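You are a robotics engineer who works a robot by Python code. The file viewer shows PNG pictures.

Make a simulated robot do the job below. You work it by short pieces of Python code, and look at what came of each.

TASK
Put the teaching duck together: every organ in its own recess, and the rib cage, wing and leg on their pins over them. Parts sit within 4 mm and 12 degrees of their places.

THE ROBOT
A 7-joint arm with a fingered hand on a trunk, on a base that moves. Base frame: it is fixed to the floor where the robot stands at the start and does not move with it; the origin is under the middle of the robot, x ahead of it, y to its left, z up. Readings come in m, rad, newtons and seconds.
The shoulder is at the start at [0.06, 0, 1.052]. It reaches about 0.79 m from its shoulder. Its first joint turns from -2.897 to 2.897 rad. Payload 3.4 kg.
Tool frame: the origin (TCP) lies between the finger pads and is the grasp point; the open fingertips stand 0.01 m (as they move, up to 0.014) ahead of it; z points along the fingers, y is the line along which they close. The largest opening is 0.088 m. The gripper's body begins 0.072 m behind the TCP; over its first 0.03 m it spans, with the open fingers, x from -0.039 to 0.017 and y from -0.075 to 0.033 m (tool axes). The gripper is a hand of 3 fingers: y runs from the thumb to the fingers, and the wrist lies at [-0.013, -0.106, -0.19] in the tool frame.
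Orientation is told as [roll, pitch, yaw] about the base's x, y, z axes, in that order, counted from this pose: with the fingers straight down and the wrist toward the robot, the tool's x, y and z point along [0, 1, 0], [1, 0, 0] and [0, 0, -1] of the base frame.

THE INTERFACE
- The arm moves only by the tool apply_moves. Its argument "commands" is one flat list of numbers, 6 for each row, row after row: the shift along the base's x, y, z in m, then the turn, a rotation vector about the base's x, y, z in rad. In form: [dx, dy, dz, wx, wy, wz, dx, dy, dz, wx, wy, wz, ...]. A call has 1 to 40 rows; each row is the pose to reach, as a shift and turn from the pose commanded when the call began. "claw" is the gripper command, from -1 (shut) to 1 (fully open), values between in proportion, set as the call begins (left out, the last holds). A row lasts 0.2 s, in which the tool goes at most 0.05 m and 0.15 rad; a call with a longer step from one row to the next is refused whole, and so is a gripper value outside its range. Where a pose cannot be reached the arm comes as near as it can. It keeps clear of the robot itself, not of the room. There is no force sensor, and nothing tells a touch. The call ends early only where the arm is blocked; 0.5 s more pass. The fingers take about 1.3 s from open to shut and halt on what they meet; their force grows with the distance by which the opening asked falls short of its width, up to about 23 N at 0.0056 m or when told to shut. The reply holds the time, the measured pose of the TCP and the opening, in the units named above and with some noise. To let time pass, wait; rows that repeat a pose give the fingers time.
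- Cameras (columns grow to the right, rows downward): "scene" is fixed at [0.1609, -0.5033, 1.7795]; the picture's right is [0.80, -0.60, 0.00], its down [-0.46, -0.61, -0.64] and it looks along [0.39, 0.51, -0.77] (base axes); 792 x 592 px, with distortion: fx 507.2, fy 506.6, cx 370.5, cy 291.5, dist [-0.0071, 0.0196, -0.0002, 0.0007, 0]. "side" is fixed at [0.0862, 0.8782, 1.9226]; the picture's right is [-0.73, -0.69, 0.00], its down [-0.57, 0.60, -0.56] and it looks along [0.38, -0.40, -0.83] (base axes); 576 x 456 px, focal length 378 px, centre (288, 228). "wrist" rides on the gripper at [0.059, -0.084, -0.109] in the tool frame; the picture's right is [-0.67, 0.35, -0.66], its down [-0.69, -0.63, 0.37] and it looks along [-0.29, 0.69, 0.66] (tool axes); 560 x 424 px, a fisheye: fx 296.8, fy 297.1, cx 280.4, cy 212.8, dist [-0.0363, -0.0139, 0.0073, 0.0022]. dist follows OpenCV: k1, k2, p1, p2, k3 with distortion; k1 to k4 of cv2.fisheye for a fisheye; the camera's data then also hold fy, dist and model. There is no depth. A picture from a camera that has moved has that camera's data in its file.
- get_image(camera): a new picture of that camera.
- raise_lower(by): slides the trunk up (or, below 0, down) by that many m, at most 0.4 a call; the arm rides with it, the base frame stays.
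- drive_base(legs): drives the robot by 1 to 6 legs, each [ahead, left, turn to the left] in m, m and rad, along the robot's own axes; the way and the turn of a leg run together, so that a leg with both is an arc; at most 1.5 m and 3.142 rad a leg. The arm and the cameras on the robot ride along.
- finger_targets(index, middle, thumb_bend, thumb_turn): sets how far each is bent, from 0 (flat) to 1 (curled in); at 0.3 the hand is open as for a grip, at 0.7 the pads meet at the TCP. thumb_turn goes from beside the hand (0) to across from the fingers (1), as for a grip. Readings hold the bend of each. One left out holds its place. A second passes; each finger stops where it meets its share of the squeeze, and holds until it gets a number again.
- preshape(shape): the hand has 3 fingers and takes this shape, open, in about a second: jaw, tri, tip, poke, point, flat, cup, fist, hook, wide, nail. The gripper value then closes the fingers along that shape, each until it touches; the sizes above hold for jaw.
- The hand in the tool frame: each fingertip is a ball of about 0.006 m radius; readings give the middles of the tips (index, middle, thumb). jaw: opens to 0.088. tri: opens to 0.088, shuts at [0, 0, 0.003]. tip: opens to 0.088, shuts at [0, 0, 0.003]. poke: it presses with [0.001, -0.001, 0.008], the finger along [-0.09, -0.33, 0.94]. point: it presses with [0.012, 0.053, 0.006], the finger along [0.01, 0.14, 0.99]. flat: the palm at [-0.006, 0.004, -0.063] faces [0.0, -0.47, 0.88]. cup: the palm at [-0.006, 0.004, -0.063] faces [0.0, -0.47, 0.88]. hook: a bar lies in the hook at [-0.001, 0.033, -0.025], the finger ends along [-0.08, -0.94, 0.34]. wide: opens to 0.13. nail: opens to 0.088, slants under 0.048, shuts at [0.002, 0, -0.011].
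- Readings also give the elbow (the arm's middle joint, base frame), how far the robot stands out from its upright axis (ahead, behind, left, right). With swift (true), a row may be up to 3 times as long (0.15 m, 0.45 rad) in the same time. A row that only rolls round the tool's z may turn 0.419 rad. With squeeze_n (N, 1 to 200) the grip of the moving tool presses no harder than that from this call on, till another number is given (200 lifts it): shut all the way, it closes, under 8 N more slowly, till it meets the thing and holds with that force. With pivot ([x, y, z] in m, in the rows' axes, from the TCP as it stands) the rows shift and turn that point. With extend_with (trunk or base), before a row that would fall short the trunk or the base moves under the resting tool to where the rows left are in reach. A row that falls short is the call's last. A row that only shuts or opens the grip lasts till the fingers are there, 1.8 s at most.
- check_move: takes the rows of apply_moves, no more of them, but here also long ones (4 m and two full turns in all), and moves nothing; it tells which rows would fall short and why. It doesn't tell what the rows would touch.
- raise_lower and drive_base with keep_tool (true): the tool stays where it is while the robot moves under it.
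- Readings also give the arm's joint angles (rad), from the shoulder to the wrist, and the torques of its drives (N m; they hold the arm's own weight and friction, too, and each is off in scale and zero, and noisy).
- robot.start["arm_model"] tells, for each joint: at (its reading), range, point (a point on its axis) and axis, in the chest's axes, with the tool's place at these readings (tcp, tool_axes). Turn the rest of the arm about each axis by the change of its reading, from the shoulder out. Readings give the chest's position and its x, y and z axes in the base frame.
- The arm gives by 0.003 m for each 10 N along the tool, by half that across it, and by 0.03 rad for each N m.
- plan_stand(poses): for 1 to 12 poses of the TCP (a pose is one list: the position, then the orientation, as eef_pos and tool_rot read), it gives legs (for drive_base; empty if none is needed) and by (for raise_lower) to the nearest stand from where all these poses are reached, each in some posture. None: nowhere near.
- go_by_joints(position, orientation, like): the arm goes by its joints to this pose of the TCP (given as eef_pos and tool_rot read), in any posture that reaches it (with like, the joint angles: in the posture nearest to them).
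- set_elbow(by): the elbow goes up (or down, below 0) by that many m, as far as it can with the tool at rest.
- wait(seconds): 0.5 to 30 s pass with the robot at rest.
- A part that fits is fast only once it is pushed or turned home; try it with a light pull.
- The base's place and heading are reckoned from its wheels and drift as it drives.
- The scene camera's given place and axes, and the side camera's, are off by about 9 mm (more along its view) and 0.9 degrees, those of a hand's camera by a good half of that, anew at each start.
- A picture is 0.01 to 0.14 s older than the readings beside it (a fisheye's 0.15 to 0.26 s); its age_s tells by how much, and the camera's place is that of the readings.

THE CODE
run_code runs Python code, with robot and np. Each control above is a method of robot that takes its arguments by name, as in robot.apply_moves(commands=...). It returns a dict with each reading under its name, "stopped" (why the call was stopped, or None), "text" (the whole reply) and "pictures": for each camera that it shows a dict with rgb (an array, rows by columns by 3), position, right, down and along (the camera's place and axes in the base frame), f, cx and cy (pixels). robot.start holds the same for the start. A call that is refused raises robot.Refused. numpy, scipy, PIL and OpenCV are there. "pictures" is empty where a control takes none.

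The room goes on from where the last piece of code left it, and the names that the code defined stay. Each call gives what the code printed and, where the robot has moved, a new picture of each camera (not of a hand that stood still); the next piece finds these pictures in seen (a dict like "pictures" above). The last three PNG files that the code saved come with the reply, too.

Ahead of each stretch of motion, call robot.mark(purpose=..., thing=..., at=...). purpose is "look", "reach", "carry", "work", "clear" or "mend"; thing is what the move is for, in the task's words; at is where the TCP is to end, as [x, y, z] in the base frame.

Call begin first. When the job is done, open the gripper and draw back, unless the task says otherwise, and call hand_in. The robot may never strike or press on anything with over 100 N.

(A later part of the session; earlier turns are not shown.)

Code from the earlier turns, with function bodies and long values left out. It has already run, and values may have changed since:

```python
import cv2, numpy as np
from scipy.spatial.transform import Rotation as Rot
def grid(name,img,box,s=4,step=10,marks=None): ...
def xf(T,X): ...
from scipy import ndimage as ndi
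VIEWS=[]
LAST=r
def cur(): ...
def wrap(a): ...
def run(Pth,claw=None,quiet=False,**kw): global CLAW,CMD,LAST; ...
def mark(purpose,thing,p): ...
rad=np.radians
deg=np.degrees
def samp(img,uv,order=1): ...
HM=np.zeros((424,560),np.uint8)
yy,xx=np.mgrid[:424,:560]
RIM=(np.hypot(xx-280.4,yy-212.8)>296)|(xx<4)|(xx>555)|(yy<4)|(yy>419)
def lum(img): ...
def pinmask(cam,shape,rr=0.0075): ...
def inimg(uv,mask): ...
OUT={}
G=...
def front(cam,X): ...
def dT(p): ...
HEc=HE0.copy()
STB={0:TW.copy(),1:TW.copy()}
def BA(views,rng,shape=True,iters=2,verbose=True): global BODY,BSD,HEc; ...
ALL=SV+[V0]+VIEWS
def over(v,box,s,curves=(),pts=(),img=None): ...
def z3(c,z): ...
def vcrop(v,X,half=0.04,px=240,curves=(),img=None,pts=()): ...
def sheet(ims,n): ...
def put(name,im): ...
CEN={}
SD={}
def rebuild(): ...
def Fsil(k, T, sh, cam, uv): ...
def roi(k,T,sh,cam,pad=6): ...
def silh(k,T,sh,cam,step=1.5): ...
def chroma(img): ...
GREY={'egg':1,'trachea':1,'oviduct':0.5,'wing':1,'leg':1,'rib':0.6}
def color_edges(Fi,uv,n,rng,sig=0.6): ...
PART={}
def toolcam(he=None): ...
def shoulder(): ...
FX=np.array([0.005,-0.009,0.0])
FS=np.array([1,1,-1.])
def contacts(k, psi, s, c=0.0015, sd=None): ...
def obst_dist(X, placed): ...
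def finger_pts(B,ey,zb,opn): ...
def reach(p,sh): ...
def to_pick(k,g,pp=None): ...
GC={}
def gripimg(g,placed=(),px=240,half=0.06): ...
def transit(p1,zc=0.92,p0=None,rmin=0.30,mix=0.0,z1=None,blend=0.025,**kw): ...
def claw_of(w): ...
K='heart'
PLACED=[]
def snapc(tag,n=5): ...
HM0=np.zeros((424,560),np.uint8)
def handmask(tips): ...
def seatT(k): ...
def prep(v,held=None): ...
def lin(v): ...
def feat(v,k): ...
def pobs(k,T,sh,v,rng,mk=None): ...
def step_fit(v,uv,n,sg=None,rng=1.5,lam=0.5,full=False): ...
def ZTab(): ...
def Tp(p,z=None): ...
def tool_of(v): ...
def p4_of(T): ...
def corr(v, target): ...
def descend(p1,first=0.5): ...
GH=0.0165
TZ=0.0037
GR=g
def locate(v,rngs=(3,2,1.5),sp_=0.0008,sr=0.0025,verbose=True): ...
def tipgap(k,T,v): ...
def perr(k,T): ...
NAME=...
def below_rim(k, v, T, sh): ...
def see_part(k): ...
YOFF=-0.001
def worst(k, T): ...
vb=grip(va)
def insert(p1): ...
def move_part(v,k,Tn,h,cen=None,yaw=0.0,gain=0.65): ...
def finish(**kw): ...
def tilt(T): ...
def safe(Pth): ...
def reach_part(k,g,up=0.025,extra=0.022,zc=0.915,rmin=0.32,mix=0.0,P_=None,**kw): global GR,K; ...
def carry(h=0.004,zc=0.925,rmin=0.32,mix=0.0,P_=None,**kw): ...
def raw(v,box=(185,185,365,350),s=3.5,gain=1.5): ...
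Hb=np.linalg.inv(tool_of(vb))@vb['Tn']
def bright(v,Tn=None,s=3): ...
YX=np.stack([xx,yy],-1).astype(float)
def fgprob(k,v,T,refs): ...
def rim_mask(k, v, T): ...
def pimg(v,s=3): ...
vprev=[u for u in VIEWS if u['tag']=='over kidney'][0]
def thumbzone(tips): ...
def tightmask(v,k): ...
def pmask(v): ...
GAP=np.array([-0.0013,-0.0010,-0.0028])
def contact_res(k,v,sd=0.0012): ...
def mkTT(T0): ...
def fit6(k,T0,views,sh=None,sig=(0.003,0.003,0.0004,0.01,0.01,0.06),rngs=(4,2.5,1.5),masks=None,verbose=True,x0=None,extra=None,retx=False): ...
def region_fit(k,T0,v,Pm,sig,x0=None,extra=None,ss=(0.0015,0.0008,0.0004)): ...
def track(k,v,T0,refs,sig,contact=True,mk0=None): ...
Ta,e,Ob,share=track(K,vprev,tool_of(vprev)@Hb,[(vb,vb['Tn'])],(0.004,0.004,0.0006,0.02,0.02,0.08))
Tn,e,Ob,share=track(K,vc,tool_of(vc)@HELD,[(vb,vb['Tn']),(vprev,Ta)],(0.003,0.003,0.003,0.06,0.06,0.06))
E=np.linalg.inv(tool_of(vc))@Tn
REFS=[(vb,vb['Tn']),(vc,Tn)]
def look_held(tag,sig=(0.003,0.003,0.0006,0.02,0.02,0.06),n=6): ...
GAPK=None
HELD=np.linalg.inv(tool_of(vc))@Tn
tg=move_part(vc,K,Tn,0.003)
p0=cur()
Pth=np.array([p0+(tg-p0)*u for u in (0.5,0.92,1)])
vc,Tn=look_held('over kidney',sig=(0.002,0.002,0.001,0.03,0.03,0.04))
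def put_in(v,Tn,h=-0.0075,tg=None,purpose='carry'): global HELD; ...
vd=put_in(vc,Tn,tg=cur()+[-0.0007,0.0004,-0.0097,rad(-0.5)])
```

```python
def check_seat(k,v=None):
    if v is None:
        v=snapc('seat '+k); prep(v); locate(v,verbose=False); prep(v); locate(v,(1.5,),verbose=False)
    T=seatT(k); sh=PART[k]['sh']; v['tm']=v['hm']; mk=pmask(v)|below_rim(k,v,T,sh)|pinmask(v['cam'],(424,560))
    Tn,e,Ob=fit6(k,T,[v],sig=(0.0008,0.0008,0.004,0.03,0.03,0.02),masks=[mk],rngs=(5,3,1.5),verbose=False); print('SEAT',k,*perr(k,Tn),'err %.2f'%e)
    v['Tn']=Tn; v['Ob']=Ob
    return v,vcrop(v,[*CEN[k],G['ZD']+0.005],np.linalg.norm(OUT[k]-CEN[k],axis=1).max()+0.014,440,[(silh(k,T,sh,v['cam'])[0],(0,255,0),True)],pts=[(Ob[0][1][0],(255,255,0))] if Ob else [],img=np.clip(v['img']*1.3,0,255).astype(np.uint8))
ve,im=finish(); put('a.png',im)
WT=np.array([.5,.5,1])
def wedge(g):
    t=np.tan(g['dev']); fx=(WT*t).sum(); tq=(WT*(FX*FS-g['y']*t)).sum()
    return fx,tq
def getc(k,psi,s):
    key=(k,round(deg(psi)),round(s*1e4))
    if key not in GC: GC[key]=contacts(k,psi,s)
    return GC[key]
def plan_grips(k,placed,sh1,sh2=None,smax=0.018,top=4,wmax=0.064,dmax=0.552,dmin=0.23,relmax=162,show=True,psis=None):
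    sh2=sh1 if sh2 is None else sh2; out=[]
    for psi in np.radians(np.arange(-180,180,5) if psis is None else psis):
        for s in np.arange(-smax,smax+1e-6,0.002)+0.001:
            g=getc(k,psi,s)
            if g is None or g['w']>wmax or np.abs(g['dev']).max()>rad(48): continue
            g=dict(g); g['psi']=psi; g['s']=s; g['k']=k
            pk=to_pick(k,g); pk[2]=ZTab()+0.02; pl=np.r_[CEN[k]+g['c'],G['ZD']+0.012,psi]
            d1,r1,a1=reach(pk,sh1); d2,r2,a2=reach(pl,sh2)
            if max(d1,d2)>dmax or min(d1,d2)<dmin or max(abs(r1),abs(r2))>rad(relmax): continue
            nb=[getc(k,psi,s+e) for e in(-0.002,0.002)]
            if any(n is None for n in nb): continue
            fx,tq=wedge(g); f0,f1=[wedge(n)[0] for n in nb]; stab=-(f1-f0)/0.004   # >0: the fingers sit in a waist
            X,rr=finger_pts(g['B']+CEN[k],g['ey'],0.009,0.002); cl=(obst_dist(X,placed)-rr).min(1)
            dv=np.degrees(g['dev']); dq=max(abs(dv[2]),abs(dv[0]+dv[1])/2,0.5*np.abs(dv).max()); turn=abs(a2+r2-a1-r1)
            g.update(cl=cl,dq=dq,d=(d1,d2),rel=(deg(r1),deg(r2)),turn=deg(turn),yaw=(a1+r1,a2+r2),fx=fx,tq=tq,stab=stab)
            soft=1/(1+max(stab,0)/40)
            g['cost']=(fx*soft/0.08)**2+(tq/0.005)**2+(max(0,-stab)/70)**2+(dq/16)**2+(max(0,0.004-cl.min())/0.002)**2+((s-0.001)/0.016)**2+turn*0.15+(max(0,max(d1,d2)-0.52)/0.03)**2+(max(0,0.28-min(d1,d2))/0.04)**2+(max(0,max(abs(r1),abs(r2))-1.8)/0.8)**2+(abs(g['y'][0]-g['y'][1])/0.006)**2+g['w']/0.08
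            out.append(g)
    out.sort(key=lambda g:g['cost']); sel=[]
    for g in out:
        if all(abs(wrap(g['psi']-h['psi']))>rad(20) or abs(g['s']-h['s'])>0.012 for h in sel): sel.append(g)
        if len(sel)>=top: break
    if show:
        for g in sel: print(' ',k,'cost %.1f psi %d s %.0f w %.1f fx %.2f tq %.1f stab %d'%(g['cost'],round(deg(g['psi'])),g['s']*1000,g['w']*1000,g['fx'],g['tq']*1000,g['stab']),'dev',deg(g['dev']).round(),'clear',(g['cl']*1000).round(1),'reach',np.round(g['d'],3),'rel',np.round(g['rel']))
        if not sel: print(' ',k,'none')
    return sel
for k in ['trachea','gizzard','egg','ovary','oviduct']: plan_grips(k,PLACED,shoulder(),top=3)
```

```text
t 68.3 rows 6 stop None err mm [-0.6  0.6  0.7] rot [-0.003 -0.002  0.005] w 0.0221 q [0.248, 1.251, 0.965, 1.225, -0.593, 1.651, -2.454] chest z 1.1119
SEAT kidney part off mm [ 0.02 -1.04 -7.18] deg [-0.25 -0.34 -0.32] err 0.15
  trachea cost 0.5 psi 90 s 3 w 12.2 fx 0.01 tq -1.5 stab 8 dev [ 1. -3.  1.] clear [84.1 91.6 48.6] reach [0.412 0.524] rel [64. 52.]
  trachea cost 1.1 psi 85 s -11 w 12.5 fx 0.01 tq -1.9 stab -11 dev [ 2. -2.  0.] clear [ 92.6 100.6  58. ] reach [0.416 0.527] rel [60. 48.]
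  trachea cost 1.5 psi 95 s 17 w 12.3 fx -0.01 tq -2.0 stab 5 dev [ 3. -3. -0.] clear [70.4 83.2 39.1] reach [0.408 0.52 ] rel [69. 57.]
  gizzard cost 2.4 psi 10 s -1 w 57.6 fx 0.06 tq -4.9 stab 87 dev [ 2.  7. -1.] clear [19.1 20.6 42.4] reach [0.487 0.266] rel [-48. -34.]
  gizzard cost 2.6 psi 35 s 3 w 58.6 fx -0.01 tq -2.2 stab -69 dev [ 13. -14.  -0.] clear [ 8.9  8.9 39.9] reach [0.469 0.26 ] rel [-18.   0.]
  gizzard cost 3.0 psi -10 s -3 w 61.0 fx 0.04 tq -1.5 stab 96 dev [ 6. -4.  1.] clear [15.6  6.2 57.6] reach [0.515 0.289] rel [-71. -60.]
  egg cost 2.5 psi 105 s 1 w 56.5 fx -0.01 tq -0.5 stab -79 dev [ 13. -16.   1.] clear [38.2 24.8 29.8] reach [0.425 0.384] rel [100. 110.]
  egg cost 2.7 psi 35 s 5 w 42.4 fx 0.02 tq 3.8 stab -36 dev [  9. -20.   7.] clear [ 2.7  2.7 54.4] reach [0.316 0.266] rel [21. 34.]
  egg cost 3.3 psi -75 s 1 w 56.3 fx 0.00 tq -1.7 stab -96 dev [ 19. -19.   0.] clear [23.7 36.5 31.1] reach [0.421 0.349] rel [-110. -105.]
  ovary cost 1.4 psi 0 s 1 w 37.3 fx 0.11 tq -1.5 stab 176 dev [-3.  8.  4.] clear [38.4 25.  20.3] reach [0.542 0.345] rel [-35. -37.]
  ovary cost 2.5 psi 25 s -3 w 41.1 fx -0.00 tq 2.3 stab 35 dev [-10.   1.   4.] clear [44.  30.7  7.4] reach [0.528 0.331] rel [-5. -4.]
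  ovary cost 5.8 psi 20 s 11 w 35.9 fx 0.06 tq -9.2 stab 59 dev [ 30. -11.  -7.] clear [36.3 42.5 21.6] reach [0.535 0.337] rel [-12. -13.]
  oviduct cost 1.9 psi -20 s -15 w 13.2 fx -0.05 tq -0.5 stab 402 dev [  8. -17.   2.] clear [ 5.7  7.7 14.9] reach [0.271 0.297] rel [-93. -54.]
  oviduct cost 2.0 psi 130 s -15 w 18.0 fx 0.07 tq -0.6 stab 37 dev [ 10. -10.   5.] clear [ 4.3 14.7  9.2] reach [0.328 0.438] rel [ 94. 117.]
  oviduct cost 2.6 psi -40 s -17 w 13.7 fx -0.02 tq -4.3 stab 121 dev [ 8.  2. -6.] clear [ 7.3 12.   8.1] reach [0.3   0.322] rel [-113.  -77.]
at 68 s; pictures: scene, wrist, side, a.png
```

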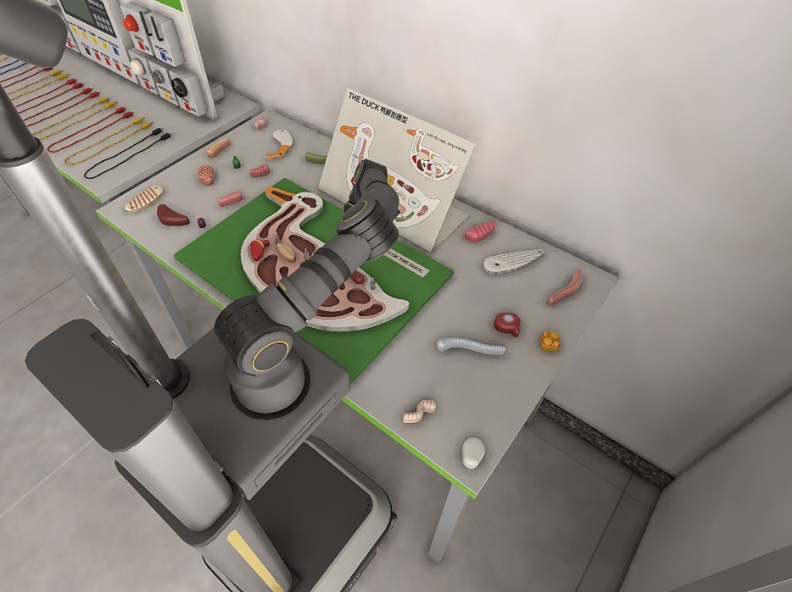

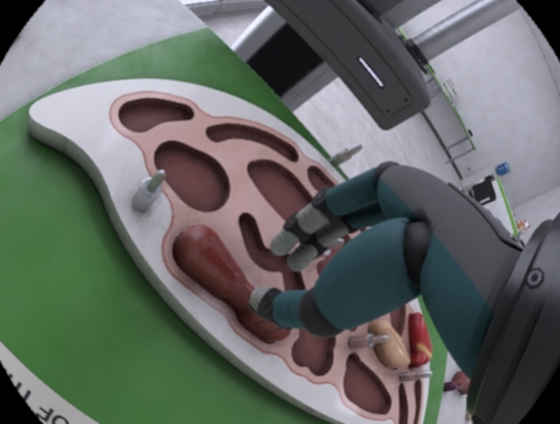

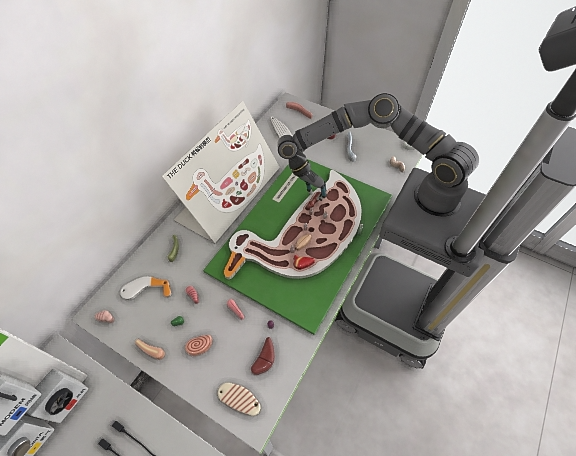

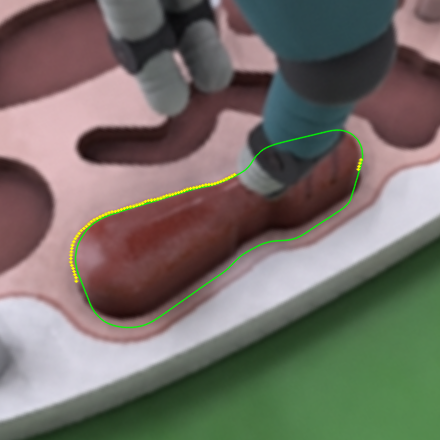

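```python
GH=0.0157
def ease(Pth,tail=(0.003,0.0004)):
    Pth=np.array(Pth); e=Pth[-1]; prev=Pth[-2] if len(Pth)>1 else cur(); L=np.linalg.norm((e-prev)[:3]); d=(prev-e)/max(L,1e-9)
    return np.vstack([Pth[:-1]]+[e+d*t for t in tail if t<0.6*L]+[e])
def grip(v,gh=None,sq=8):
    global HELD,REFS,GAPK
    gh=GH if gh is None else gh
    k=K; x=v['x']; assert v['e']<0.45 and v['np']>40 and np.linalg.norm(x[:2]-PART[k]['p'][:2])<0.005
    PART[k]['p0']=PART[k]['p']; PART[k].update(p=x[:3],sh=x[3:7]); v['tm']=v['hm']
    pk=to_pick(k,GR); pk[2]=ZTab()+gh+TZ-0.0007; pk[:2]-=YOFF*np.array([np.cos(pk[3]),np.sin(pk[3])]); tg=corr(v,pk)
    mark('reach',NAME[k],tg); run(descend(tg),quiet=True); r=run([cur()],claw=-1,squeeze_n=sq); print(r['fingertips'])
    u=snapc('grip '+k); prep(u); locate(u); REFS=[(v,Tp(PART[k]['p']))]
    if k in GREY:
        u['tm']=u['hm']; Ta,e,Ob=fit6(k,Tp(PART[k]['p']),[u],sig=(0.003,0.003,0.0002,0.004,0.004,0.06),rngs=(6,4,2.5,1.5)); sh=1
    else: Ta,e,Ob,sh=track(k,u,Tp(PART[k]['p']),REFS,(0.003,0.003,0.0002,0.004,0.004,0.06),contact=False,mk0=np.zeros((424,560),bool))
    gp=tipgap(k,Ta,u); print('tips gap, height',*gp,'share %.2f'%sh); GAPK=0.5*gp[0]/1000+0.5*GAP
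    u['Tn']=Ta; u['Ob']=Ob; u['e']=e; HELD=np.linalg.inv(tool_of(u))@Ta; REFS.append((u,Ta)); return u
def wide(v,Tn=None,s=2,box=(110,110,440,424)):
    return over(v,box,s,[(silh(K,v['Tn'] if Tn is None else Tn,PART[K]['sh'],v['cam'])[0],(0,255,0),True)]+([(z3(OUT[K],G['ZD']),(0,255,255),True)] if v['tag'][:2] in('ov','in') else []),[(v['Ob'][0][1][0],(255,255,0))] if v.get('Ob') else [],img=np.clip(v['img']*1.2,0,255).astype(np.uint8))
g=plan_grips('trachea',PLACED,shoulder(),top=1)[0]
va=reach_part('trachea',g,extra=0.02)
put('a.png',wide(va,Tp(va['x'])))
```

```text
trachea cost 0.5 psi 90 s 3 w 12.2 fx 0.01 tq -1.5 stab 8 dev [ 1. -3.  1.] clear [84.1 91.6 48.6] reach [0.412 0.524] rel [64. 52.]
t 73.8 rows 26 stop None err mm [-1.7  0.4  0.3] rot [0.002 0.004 0.003] w 0.032 q [1.344, 0.949, 0.763, 1.819, 0.07, 0.344, -1.37] chest z 1.1115
locate n 91 med 0.110 vs readings mm [0.3 0.7 2. ] mrad [ 3.8  1.5 -0.5] sd mm [0.35 0.5  0.44]
seen trachea shift mm [ 0.2 -1.4] deg -0.0 err 0.17 n 251 [ 1.2 17.6  8.2  8.7]
at 74 s; pictures: scene, wrist, side, a.png
```

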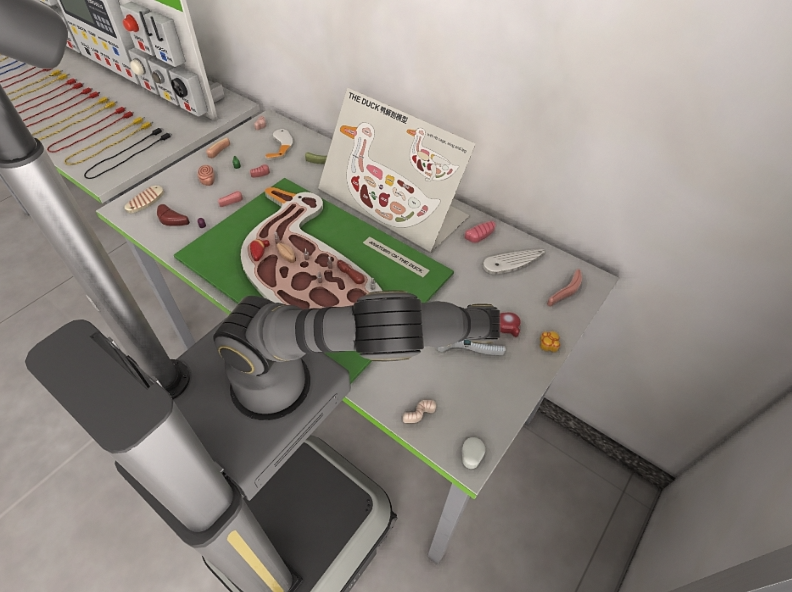

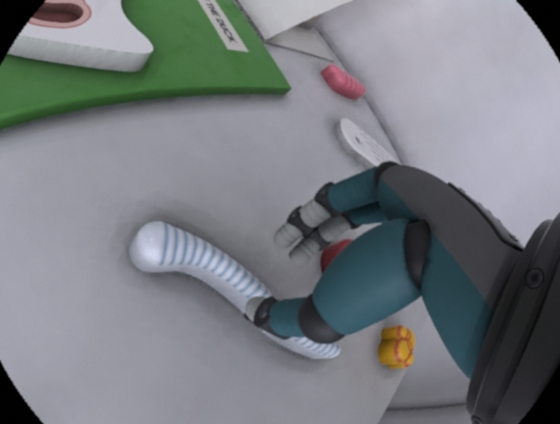

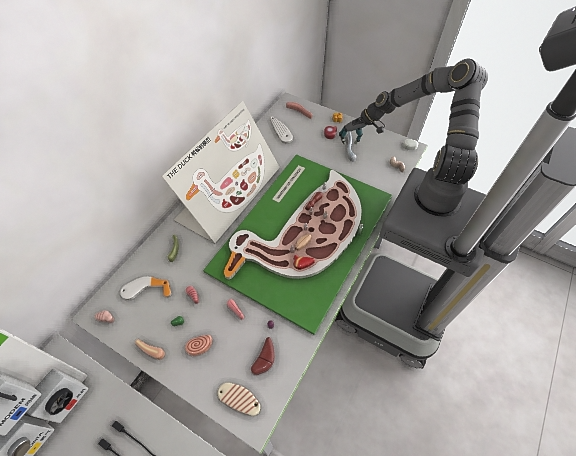

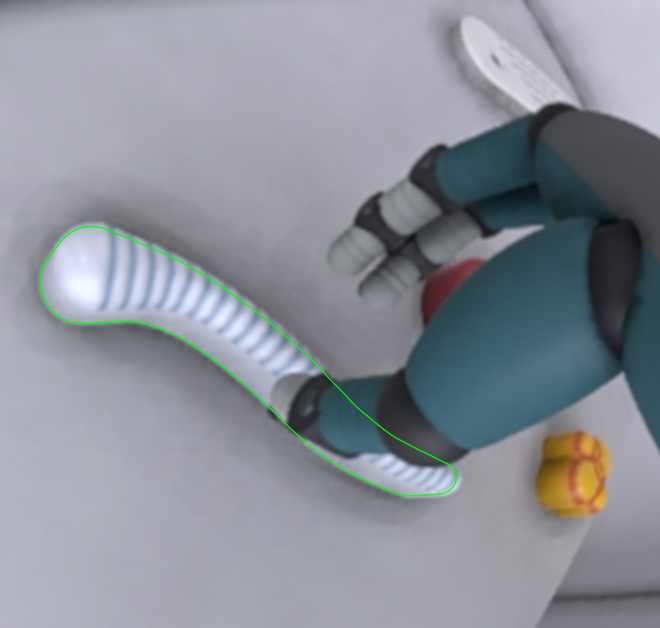

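```python
def corr(v,target):
    d=np.array(target)-p4_of(tool_of(v)); d[3]=wrap(d[3]); t=cur()+d; t[2]=target[2]; return t
def reach_part(k,g,up=0.025,extra=0.02,zc=0.915,rmin=0.32,mix=0.3,P_=None,**kw):
    global K,GR
    K=k; GR=g; pk=to_pick(k,g); pk[2]=ZTab()+GH+TZ+up
    P_=ease(transit(pk,zc=zc,rmin=rmin,mix=mix,**kw) if P_ is None else P_); safe(P_)
    mark('reach',NAME[k],pk); run(P_,claw=claw_of(g['w']+extra),squeeze_n=8)
    return see_part(k)
vb=grip(va); assert vb['e']<0.45
vc,Tn=carry(h=0.005,mix=0.3)
put('a.png',np.hstack([wide(vb),wide(vc)]))
```

```text
t 76.9 rows 1 stop None err mm [-1.4  0.3 -0.4] rot [0.003 0.002 0.005] w 0.0084 q [1.319, 1.033, 0.733, 1.775, 0.047, 0.314, -1.395] chest z 1.1115
[[0.0054, 0.0086, 0.0031], [-0.0089, 0.0094, 0.0032], [0.0003, -0.012, 0.0017]]
locate n 41 med 0.212 vs readings mm [ 0.  -0.1  0.2] mrad [ 0.7 -0.1 -0.1] sd mm [0.72 0.62 0.59]
fit6 trachea d mm [-0.42 -0.43  0.04] deg [-0.05 -0.42 -0.32] err 0.25 n 236 sd [0.09 0.07 0.14 0.18 0.16 0.07]
tips gap, height [-2.  -0.8 -2. ] [16.2 16.  17.7] share 1.00
t 82.9 rows 23 stop None err mm [0.8 0.2 0.6] rot [ 0.001 -0.004 -0.001] w 0.0083 q [-0.271, 1.232, 0.731, 1.096, -0.188, 0.595, -0.993] chest z 1.1103
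[[0.0048, 0.0094, 0.0037], [-0.0089, 0.0094, 0.0032], [0.0003, -0.012, 0.0017]]
fit6 trachea d mm [ 0.53 -0.1   0.28] deg [-1.04 -1.13 -0.2 ] err 0.21 n 207 sd [0.06 0.15 0.23 0.32 0.23 0.1 ]
locate n 382 med 0.092 vs readings mm [-0.8 -0.5 -0.8] mrad [ 2.  -1.9  2.2] sd mm [0.07 0.15 0.09]
in hand moved mm [-0.8 -0.4 -0.3] deg [ 1.1 -1.1  0.2] err 0.21 share 0.80 tips [-1.1 -0.7 -2. ] [15.8 15.9 17.4]
part off mm [ 1.17 -0.46  4.91] deg [-0.54 -1.95 -0.09] worst 1.3
 region: part off mm [ 1.1  -0.33  4.54] deg [-0.35 -1.28 -0.26]
at 83 s; pictures: scene, wrist, side, a.png
```

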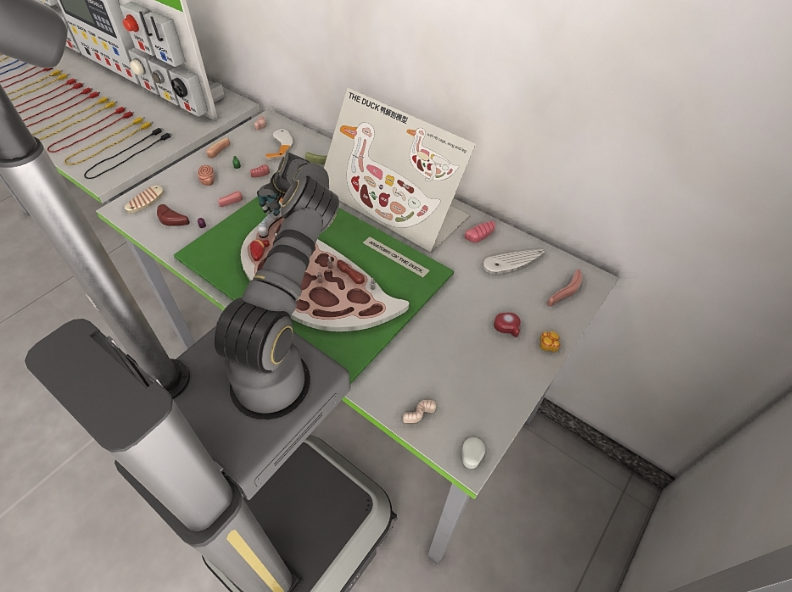

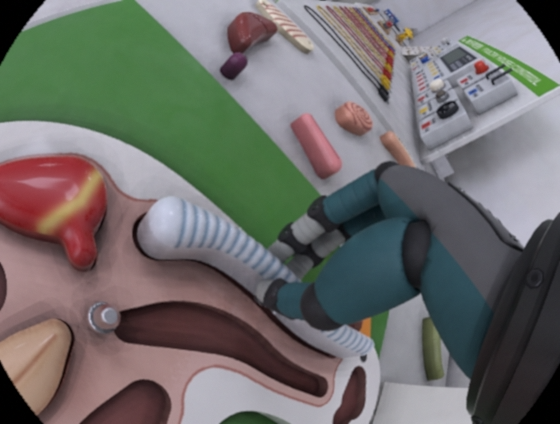

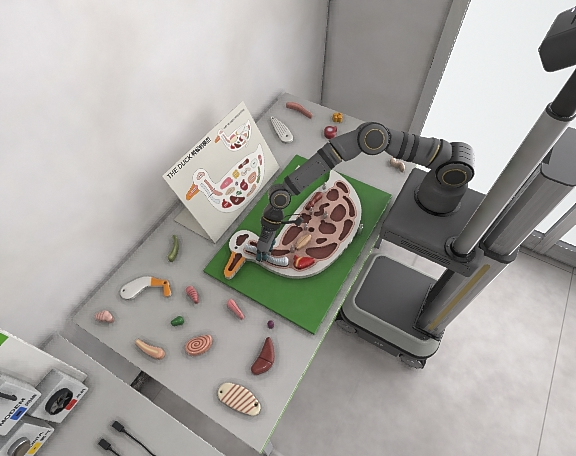

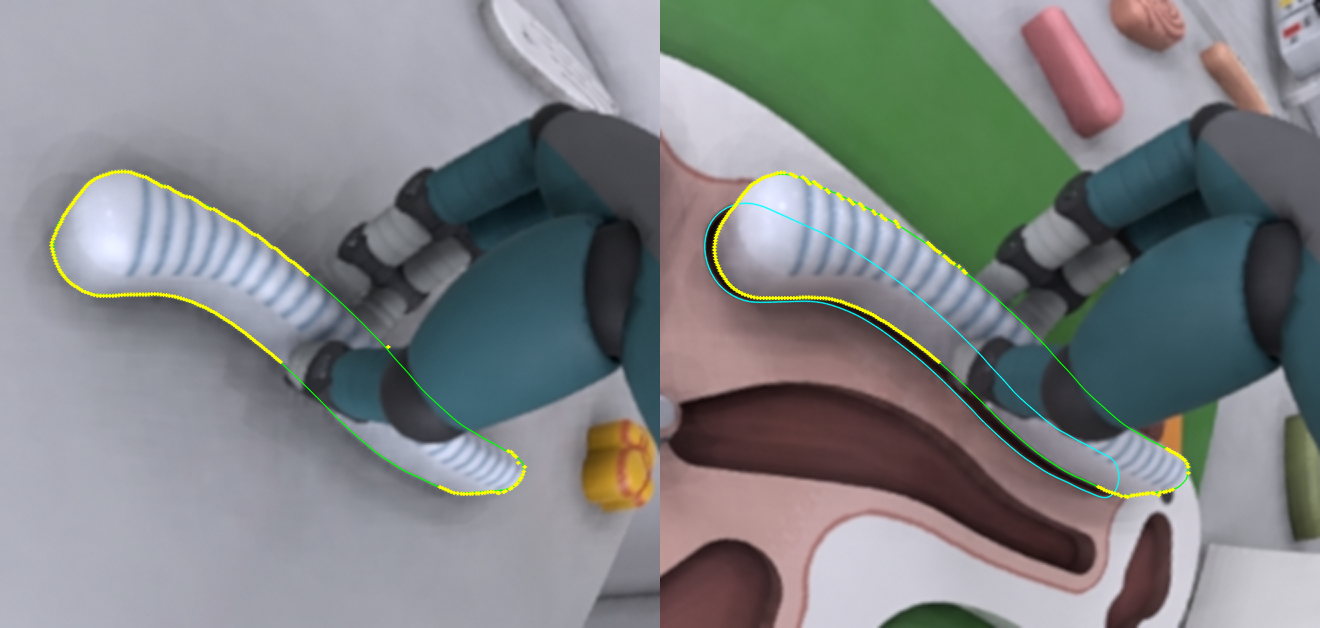

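```python
vd=put_in(vc,Tn,h=-0.007); ims=[wide(vd,vd['Tr'])]
if vd['Tn'][2,3]-G['ZD']<-0.0045 and tilt(vd['Tn'])<3.5 and vd['e']<0.45:
    ve,im=finish(); ims.append(cv2.resize(im,(628,628)))
put('a.png',np.hstack(ims))
```

```text
t 84.4 rows 5 stop None err mm [-0.3 -0.7  1.4] rot [ 0.001 -0.004 -0.003] w 0.0067 q [-0.276, 1.258, 0.726, 1.089, -0.192, 0.579, -1.004] chest z 1.1103
locate n 360 med 0.090 vs readings mm [-1.1 -0.1 -0.5] mrad [ 1.3 -0.6  2.1] sd mm [0.07 0.14 0.1 ]
if rigid: part off mm [-0.59  0.18 -5.9 ] deg [-0.59 -1.9  -0.08]
seen: part off mm [-0.78  0.78 -8.48] deg [-2.39 -1.27  0.09] err 0.50
share on the rigid outline 0.55
at 84 s; pictures: scene, wrist, side, a.png
```

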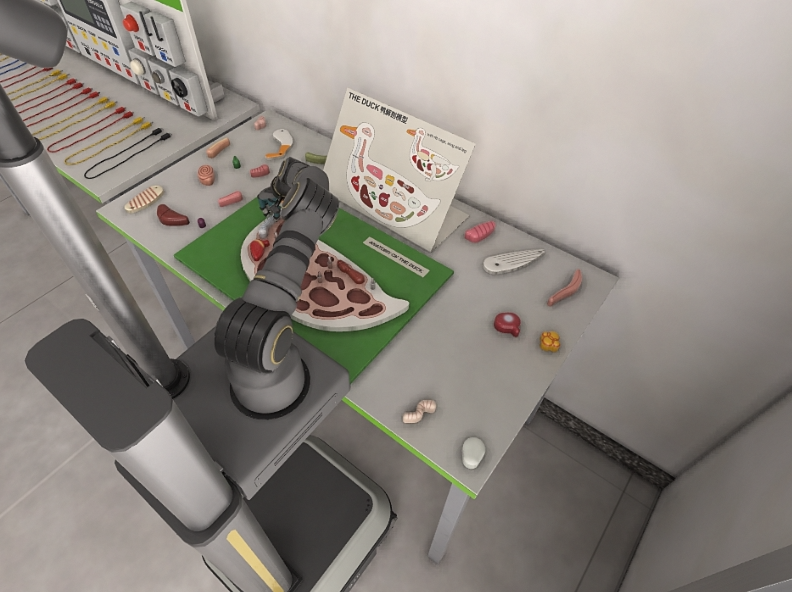

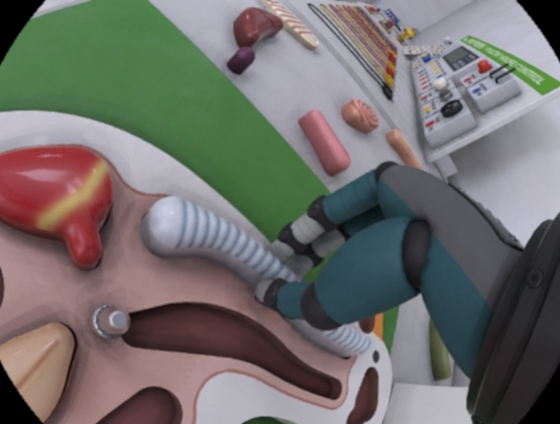

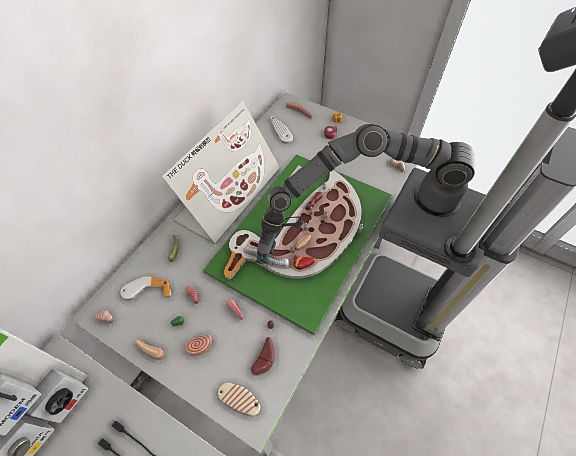

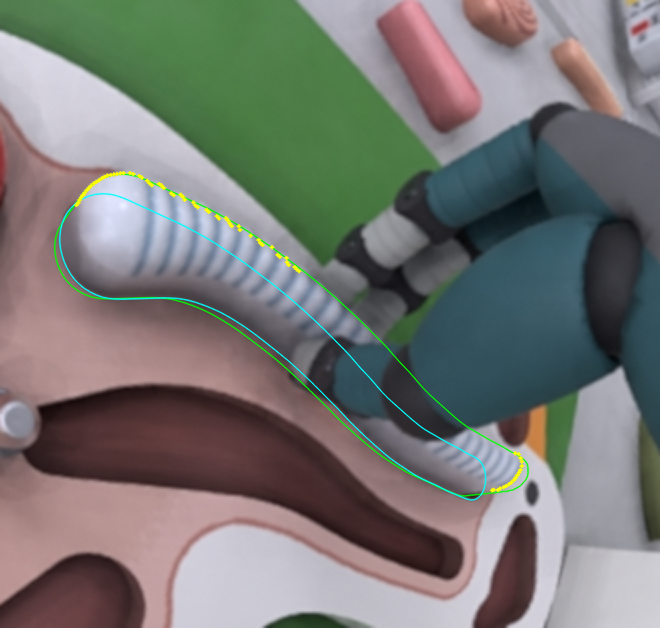

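```python
ve,im=finish()
ALL.append(vc); ALL.append(vprev); BA(ALL,1.5,verbose=False); BA(ALL,1.5,verbose=False); rebuild(); GC.clear(); TB=STB[1].copy(); print(G['ZD'],HEc[:3,3])
ims=[]
for k in ['gizzard','egg']: ims+=[gripimg(g,PLACED,px=220) for g in plan_grips(k,PLACED,shoulder(),top=4)]
put('a.png',np.hstack([im,sheet(ims,4)]))
```

```text
t 86.8 rows 6 stop None err mm [-0.1 -0.5  1.3] rot [ 0.001 -0.004 -0.003] w 0.0144 q [-0.262, 1.176, 0.737, 1.122, -0.18, 0.621, -0.97] chest z 1.1103
SEAT trachea part off mm [-0.97  0.53 -9.01] deg [-0.17  1.79  0.19] err 0.25
0.8327887026492327 [ 0.0622 -0.0828 -0.11  ]
  gizzard cost 2.4 psi 10 s -1 w 57.6 fx 0.07 tq -5.0 stab 87 dev [ 2.  7. -1.] clear [19.3 20.5 42.2] reach [0.487 0.266] rel [-48. -34.]
  gizzard cost 2.6 psi 35 s 3 w 58.6 fx -0.01 tq -2.2 stab -68 dev [ 13. -14.  -0.] clear [ 8.9  9.  39.8] reach [0.469 0.26 ] rel [-18.   1.]
  gizzard cost 3.0 psi -10 s -3 w 61.0 fx 0.04 tq -1.6 stab 96 dev [ 6. -4.  1.] clear [15.5  6.2 57.4] reach [0.516 0.289] rel [-71. -60.]
  gizzard cost 3.5 psi 110 s 3 w 46.7 fx 0.04 tq -4.5 stab -21 dev [10. -3. -1.] clear [55.4 39.   2. ] reach [0.537 0.36 ] rel [69. 91.]
  egg cost 2.7 psi 105 s 1 w 56.6 fx -0.01 tq -0.7 stab -84 dev [ 13. -16.   1.] clear [38.3 24.8 29.9] reach [0.425 0.384] rel [100. 110.]
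  egg cost 2.9 psi 35 s 5 w 42.5 fx 0.03 tq 3.8 stab -38 dev [ 10. -20.   7.] clear [ 2.6  2.7 54.4] reach [0.316 0.266] rel [21. 34.]
  egg cost 3.1 psi -75 s 1 w 56.3 fx 0.01 tq -2.0 stab -89 dev [ 19. -19.   0.] clear [23.8 36.6 31.1] reach [0.421 0.349] rel [-110. -104.]
  egg cost 3.8 psi 10 s 7 w 42.3 fx 0.00 tq -0.8 stab -66 dev [ 12. -14.   2.] clear [ 1.9  3.4 60.4] reach [0.308 0.248] rel [-13.  -1.]
at 87 s; pictures: scene, wrist, side, a.png
```

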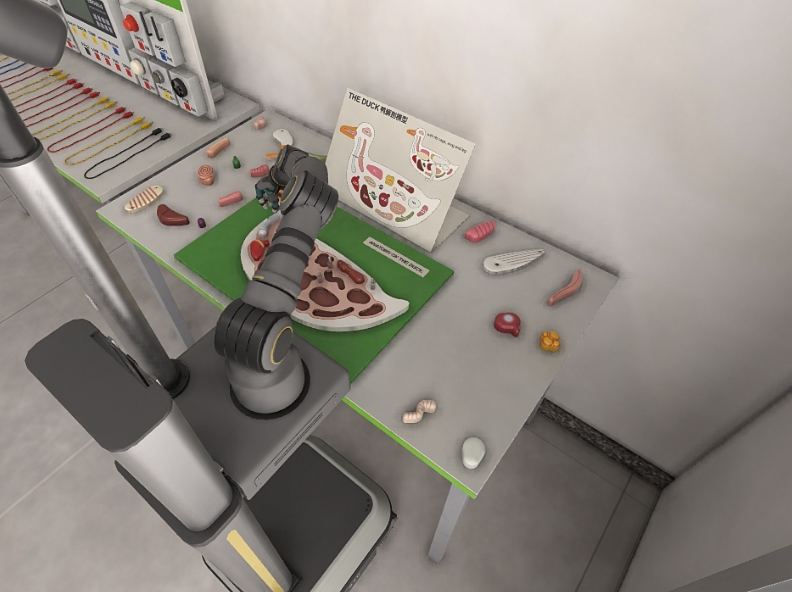

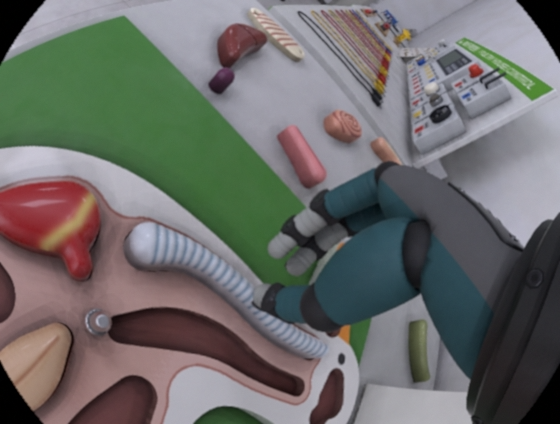

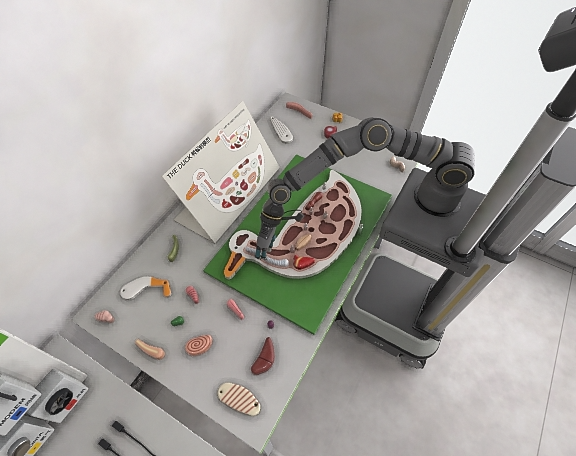

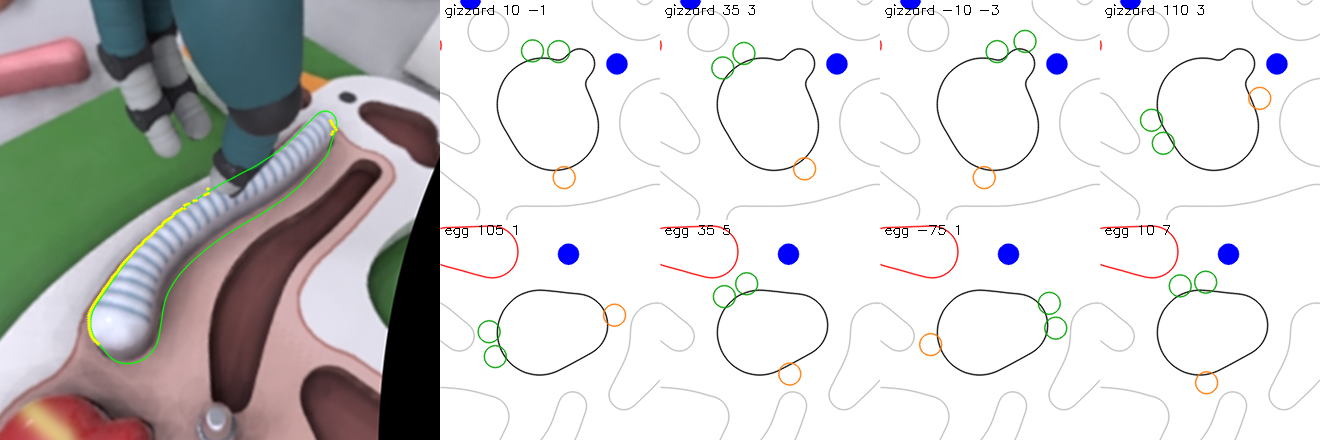

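```python
def onx(uv,x):
    c=toolcam(); d=c.ray(np.array(uv,float)); return c.C+d*(x-c.C[0])/d[0]
u=[w for w in VIEWS if w['tag']=='grip provent'][0]
print(u['tips']); print('index DIP',onx((294,222),0.011),'PIP',onx((325,192),0.012),'thumb IP',onx((265,308),0.007),'thumb MCP',onx((312,315),0.008))
u2=[w for w in VIEWS if w['tag']=='hover heart'][0]
print(u2['tips']); print('index DIP',onx((303,204),0.011),'PIP',onx((329,185),0.012),'thumb IP',onx((257,331),0.007))
put('a.png',np.hstack([grid(None,np.clip(u['img']*1.5,0,255).astype(np.uint8),(230,175,350,345),4,20),grid(None,np.clip(u2['img']*1.5,0,255).astype(np.uint8),(225,175,350,365),4,20)[:680]]))
for psi in (105,110,115):
    for s in (0.003,0.005,0.007):
        g=getc('gizzard',rad(psi),s); X,rr=finger_pts(g['B']+CEN['gizzard'],g['ey'],0.009,0.002); print(psi,s,np.round(wedge(g),3),((obst_dist(X,PLACED)-rr).min(1)*1000).round(1))
```

```text
[[ 0.0048  0.0172  0.0036]
 [-0.0093  0.0175  0.0028]
 [ 0.     -0.0181  0.0019]]
index DIP [ 0.011   0.0225 -0.0106] PIP [ 0.012   0.0358 -0.0284] thumb IP [ 0.007  -0.0295 -0.0149] thumb MCP [ 0.008  -0.0379 -0.0454]
[[ 0.0056  0.035   0.0046]
 [-0.0083  0.0345  0.0031]
 [ 0.0001 -0.0343  0.0029]]
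index DIP [ 0.011   0.0379 -0.0105] PIP [ 0.012   0.0416 -0.0294] thumb IP [ 0.007  -0.0411 -0.0172]
105 0.003 [ 0.002 -0.009] [51.3 35.2  5.3]
105 0.005 [ 0.039 -0.009] [53.7 37.4  7.2]
105 0.007 [ 0.122 -0.009] [56.  39.6  9.2]
110 0.003 [ 0.041 -0.005] [55.4 39.   2. ]
110 0.005 [ 0.082 -0.006] [57.3 41.3  3.9]
110 0.007 [ 0.129 -0.007] [59.2 43.6  5.9]
115 0.003 [ 0.078 -0.002] [58.1 42.8 -1.1]
115 0.005 [ 0.137 -0.002] [60.  45.1  0.8]
115 0.007 [ 0.179 -0.003] [61.9 47.5  2.6]
at 87 s; pictures: a.png
```

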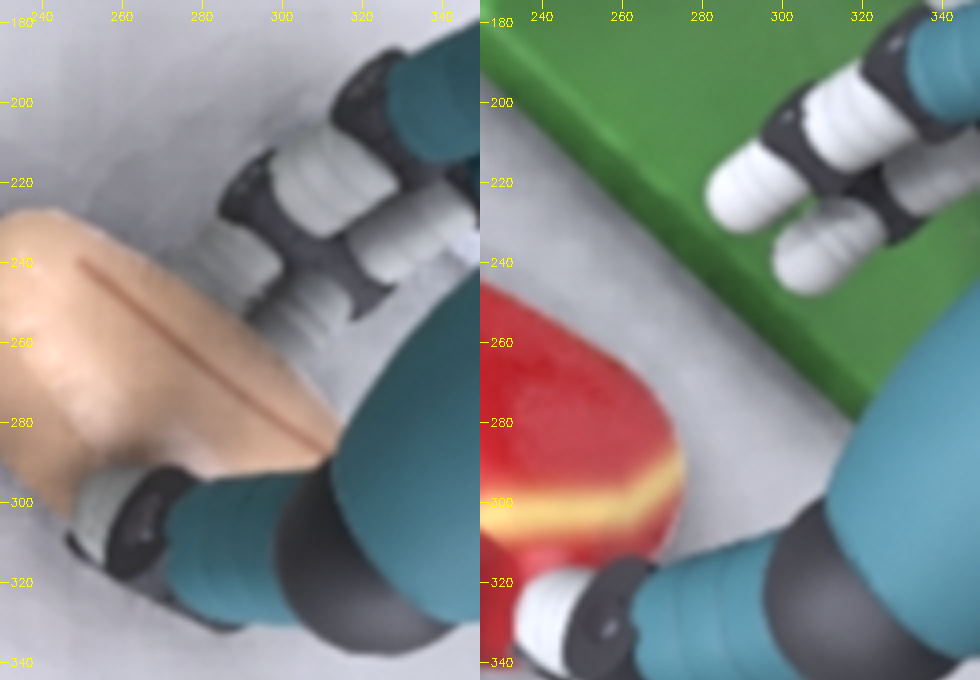

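```python
def finger_pts(B,ey,zb,opn):
    w=abs((B[0]+B[1])/2@ey-B[2]@ey)-0.012; sl=np.radians([np.interp(w,[0,0.025,0.06],[32,27,14])]*2+[np.interp(w,[0,0.025,0.06],[42,35,21])])
    h=np.arange(0,0.0451,0.005); out=h[None]*np.tan(sl)[:,None]; out[2]=np.minimum(out[2],out[2,4]+(h-0.02)*0.3+np.where(h<0.02,1,0))
    P=B[:,None,:]+(FS[:,None]*(opn+out))[...,None]*ey
    return np.concatenate([P,np.broadcast_to(zb+h,(3,len(h)))[...,None]],-1),np.array([0.006,0.006,0.0067])[:,None]+np.minimum(h[None]*0.1,0.002)
def mkgrip(k,psi,s): return dict(getc(k,rad(psi),s/1000),psi=rad(psi),s=s/1000,k=k)
def cycle(k,g,rk={},ck={},gk={},auto=True,h=-0.0075):
    global va,vb,vc,vd,ve,Tn
    ims=[]
    try:
        va=reach_part(k,g,**rk)
        vb=grip(va,**gk); ims.append(bright(vb,s=1.65)); assert vb['e']<0.45 and LAST['width']>g['w']-0.009,'grip'
        vc,Tn=carry(**dict(dict(mix=0.3),**ck)); ims.append(bright(vc,s=1.65))
        dreg=np.abs((xf(Tn,z3(OUT[k]-CEN[k],0))-xf(vc['Treg'],z3(OUT[k]-CEN[k],0)))[:,:2]).max()
        assert auto and vc['n']>150 and vc['share']>0.45 and dreg<0.0013 and tilt(Tn)<3.5 and worst(k,Tn)<2.8 and 0.002<Tn[2,3]-G['ZD']<0.007,'hover'
        vd=put_in(vc,Tn,h); ims.append(bright(vd,vd['Tr'],s=1.65))
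        assert vd['Tn'][2,3]-G['ZD']<-0.0045 and vd['Tr'][2,3]-G['ZD']<-0.005 and tilt(vd['Tn'])<4 and vd['share']>0.5,'insert'
        ve,im=finish(); ims.append(cv2.resize(im,(330,330),interpolation=cv2.INTER_AREA))
    finally:
        if ims: put('a.png',np.hstack(ims))
cycle('gizzard',mkgrip('gizzard',110,3))
```

```text
t 92.4 rows 23 stop None err mm [ 0.6 -0.3  0.6] rot [-0.001  0.004  0.   ] w 0.0684 q [0.956, 1.262, 0.639, 1.011, 0.033, 0.784, -1.379] chest z 1.1115
locate n 33 med 0.131 vs readings mm [0.1 0.  0.5] mrad [ 1.7 -0.8  0.4] sd mm [0.66 0.74 0.62]
seen gizzard shift mm [-0.1 -2.4] deg -0.8 err 0.12 n 142 [ 1.3 17.   8.2  8. ]
t 95.3 rows 1 stop None err mm [ 1.4 -0.4  0.2] rot [0.001 0.001 0.002] w 0.0419 q [0.948, 1.328, 0.63, 0.974, 0.031, 0.756, -1.401] chest z 1.1115
[[0.0054, 0.0221, 0.0019], [-0.0096, 0.0248, 0.0042], [-0.0002, -0.0321, 0.0028]]
locate n 20 med 0.425 vs readings mm [0.  0.3 0.5] mrad [ 0.9 -0.6  0.4] sd mm [0.78 0.81 0.6 ]
fit6 gizzard d mm [-3.3  -2.08 -0.39] deg [ 0.04  0.09 -1.68] err 0.24 n 150 sd [0.1  0.07 0.14 0.22 0.22 0.28]
tips gap, height [-0.8  0.3 -2.8] [17.2 14.9 16.2] share 0.77
t 99.8 rows 20 stop None err mm [-0.6  0.2  0.1] rot [ 0.001 -0.001  0.003] w 0.0404 q [0.496, 0.949, 0.953, 2.033, -0.169, 0.548, -1.569] chest z 1.1126
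[[0.0047, 0.0206, 0.0043], [-0.0089, 0.0232, 0.0046], [0.0007, -0.0337, 0.0031]]
fit6 gizzard d mm [ 0.33  0.23 -0.  ] deg [-0.81  1.06 -1.05] err 0.20 n 92 sd [0.1  0.23 0.23 0.49 0.75 0.81]
locate n 779 med 0.088 vs readings mm [ 0.8  1.1 -0.7] mrad [-0.8 -2.3 -1.7] sd mm [0.05 0.05 0.05]
in hand moved mm [-0. -0. -0.] deg [0.4 1.3 1. ] err 0.20 share 0.48 tips [-2.5 -1.4 -1. ] [14.7 14.8 15.6]
part off mm [1.13 1.82 3.95] deg [-0.95  0.83 -1.  ] worst 2.1
 region: part off mm [0.34 1.52 3.78] deg [0.92 1.38 1.26]
Traceback (most recent call last):
  File "code58", line 22, in <module>
    cycle('gizzard',mkgrip('gizzard',110,3))
    ~~~~~^^^^^^^^^^^^^^^^^^^^^^^^^^^^^^^^^^^
  File "code58", line 16, in cycle
    assert auto and vc['n']>150 and vc['share']>0.45 and dreg<0.0013 and tilt(Tn)<3.5 and worst(k,Tn)<2.8 and 0.002<Tn[2,3]-G['ZD']<0.007,'hover'
           ^^^^^^^^^^^^^^^^^^^^^^^^^^^^^^^^^^^^^^^^^^^^^^^^^^^^^^^^^^^^^^^^^^^^^^^^^^^^^^^^^^^^^^^^^^^^^^^^^^^^^^^^^^^^^^^^^^^^^^^^^^^^^^
AssertionError: hover
at 100 s; pictures: scene, wrist, side, a.png
```

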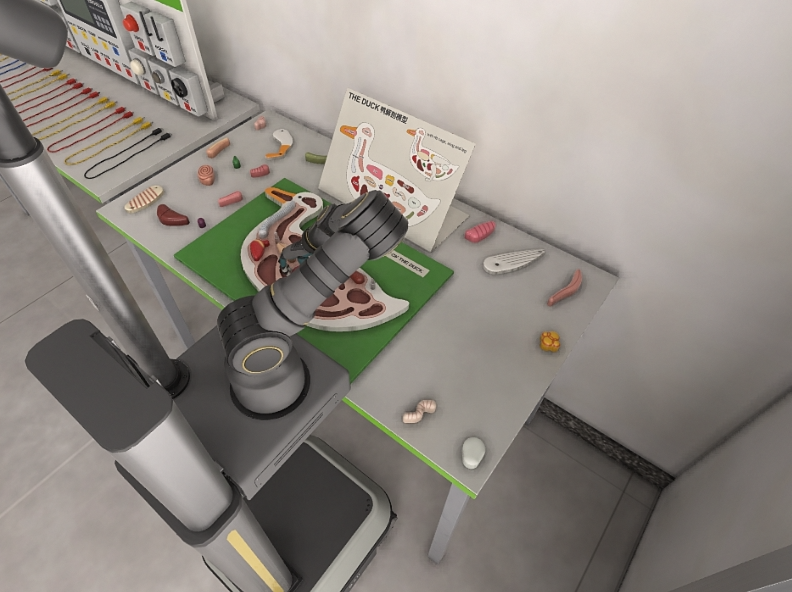

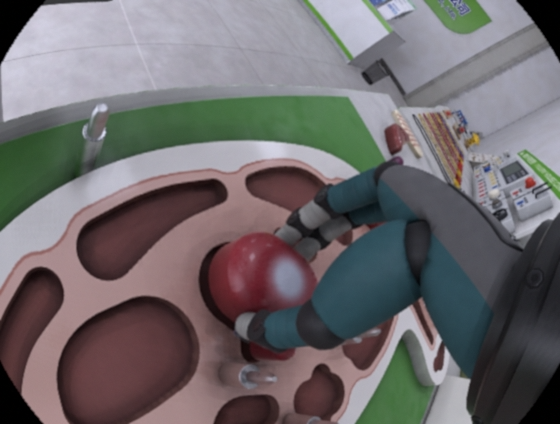

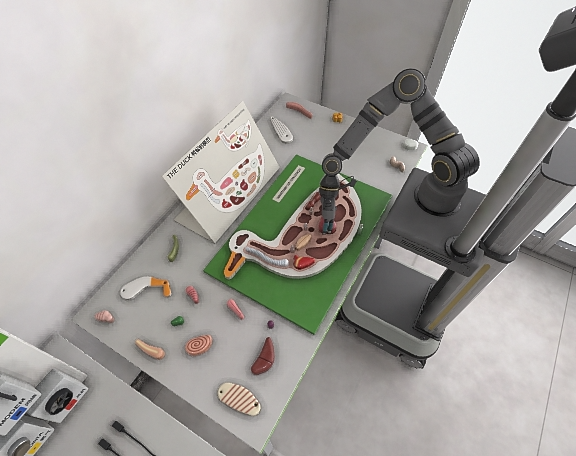

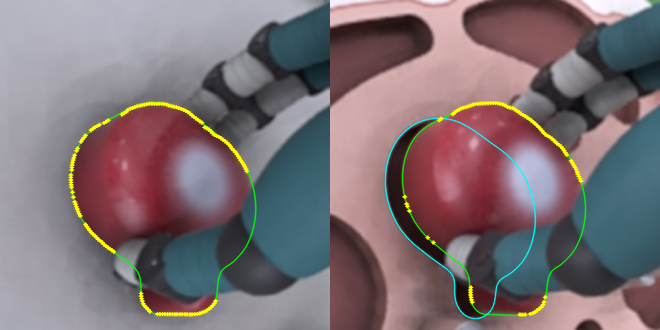

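```python
def pobs(k,T,sh,v,rng,mk=None):
    cam=v['cam']; X=T[:3,3][None]+[0,0,0.01]; lin(v)
    if not front(cam,X)[0]: return None
    mk=pmask(v) if mk is None else mk
    b,XX=roi(k,T,sh,cam)
    if inimg(cam.proj(XX),mk).mean()<0.1: return None
    c,n,gn=silh(k,T,sh,cam); ok=inimg(c,mk)
    if ok.sum()<6: return None
    c,n,gn=c[ok],n[ok],gn[ok]; F=feat(v,k)
    if 'held' in v or v['tag'][:4] in('over','in '+k[:1]):
        if 'Fh' not in v: L_=lum(v['img'])[...,None]; v['Fh']=np.concatenate([chroma(v['img'])/(L_+40)*160,0.45*L_],-1)
        F=v['Fh']
    t,g=color_edges(F,c,n,rng); c=c+n*t[:,None]; t2,g2=step_fit(v,c,n,rng=1.5); c=c+n*t2[:,None]
    lv=lum(samp(v['lin'],c)); snr=g2/np.sqrt(lv+2)*6; kk=(g>2.0)&(snr>1.3)
    if kk.sum()<6: return None
    return c[kk],gn[kk],np.clip(snr[kk]/5,0.3,1)
def refit(v,sig=(0.003,0.003,0.0006,0.02,0.02,0.06)):
    Tn,e,Ob,sc=track(K,v,tool_of(v)@HELD,REFS,sig); v.update(Tn=Tn,Ob=Ob,e=e,share=sc); print(*perr(K,Tn),'worst %.1f share %.2f'%(worst(K,Tn),sc),tipgap(K,Tn,v)); print(' region',*perr(K,v['Treg'])); return Tn
Tn=refit(vc); print('rigid',*perr(K,tool_of(vc)@HELD))
put('a.png',np.hstack([bright(vc,s=2.2),raw(vc,(165,170,365,370),2.2,2.2),pimg(vc,2.2)]))
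```

```text
fit6 gizzard d mm [ 0.3   0.42 -0.16] deg [-1.    1.6  -0.18] err 0.23 n 126 sd [0.09 0.14 0.17 0.44 0.61 0.48]
part off mm [0.95 1.96 3.8 ] deg [-1.13  1.36 -0.12] worst 2.2 share 0.68 (array([-2.6, -1.6, -0.9]), array([14.8, 15. , 15.7]))
 region part off mm [0.34 1.52 3.78] deg [0.92 1.38 1.26]
rigid part off mm [1.09 1.81 3.95] deg [-0.13 -0.24  0.05]
at 100 s; pictures: a.png
```

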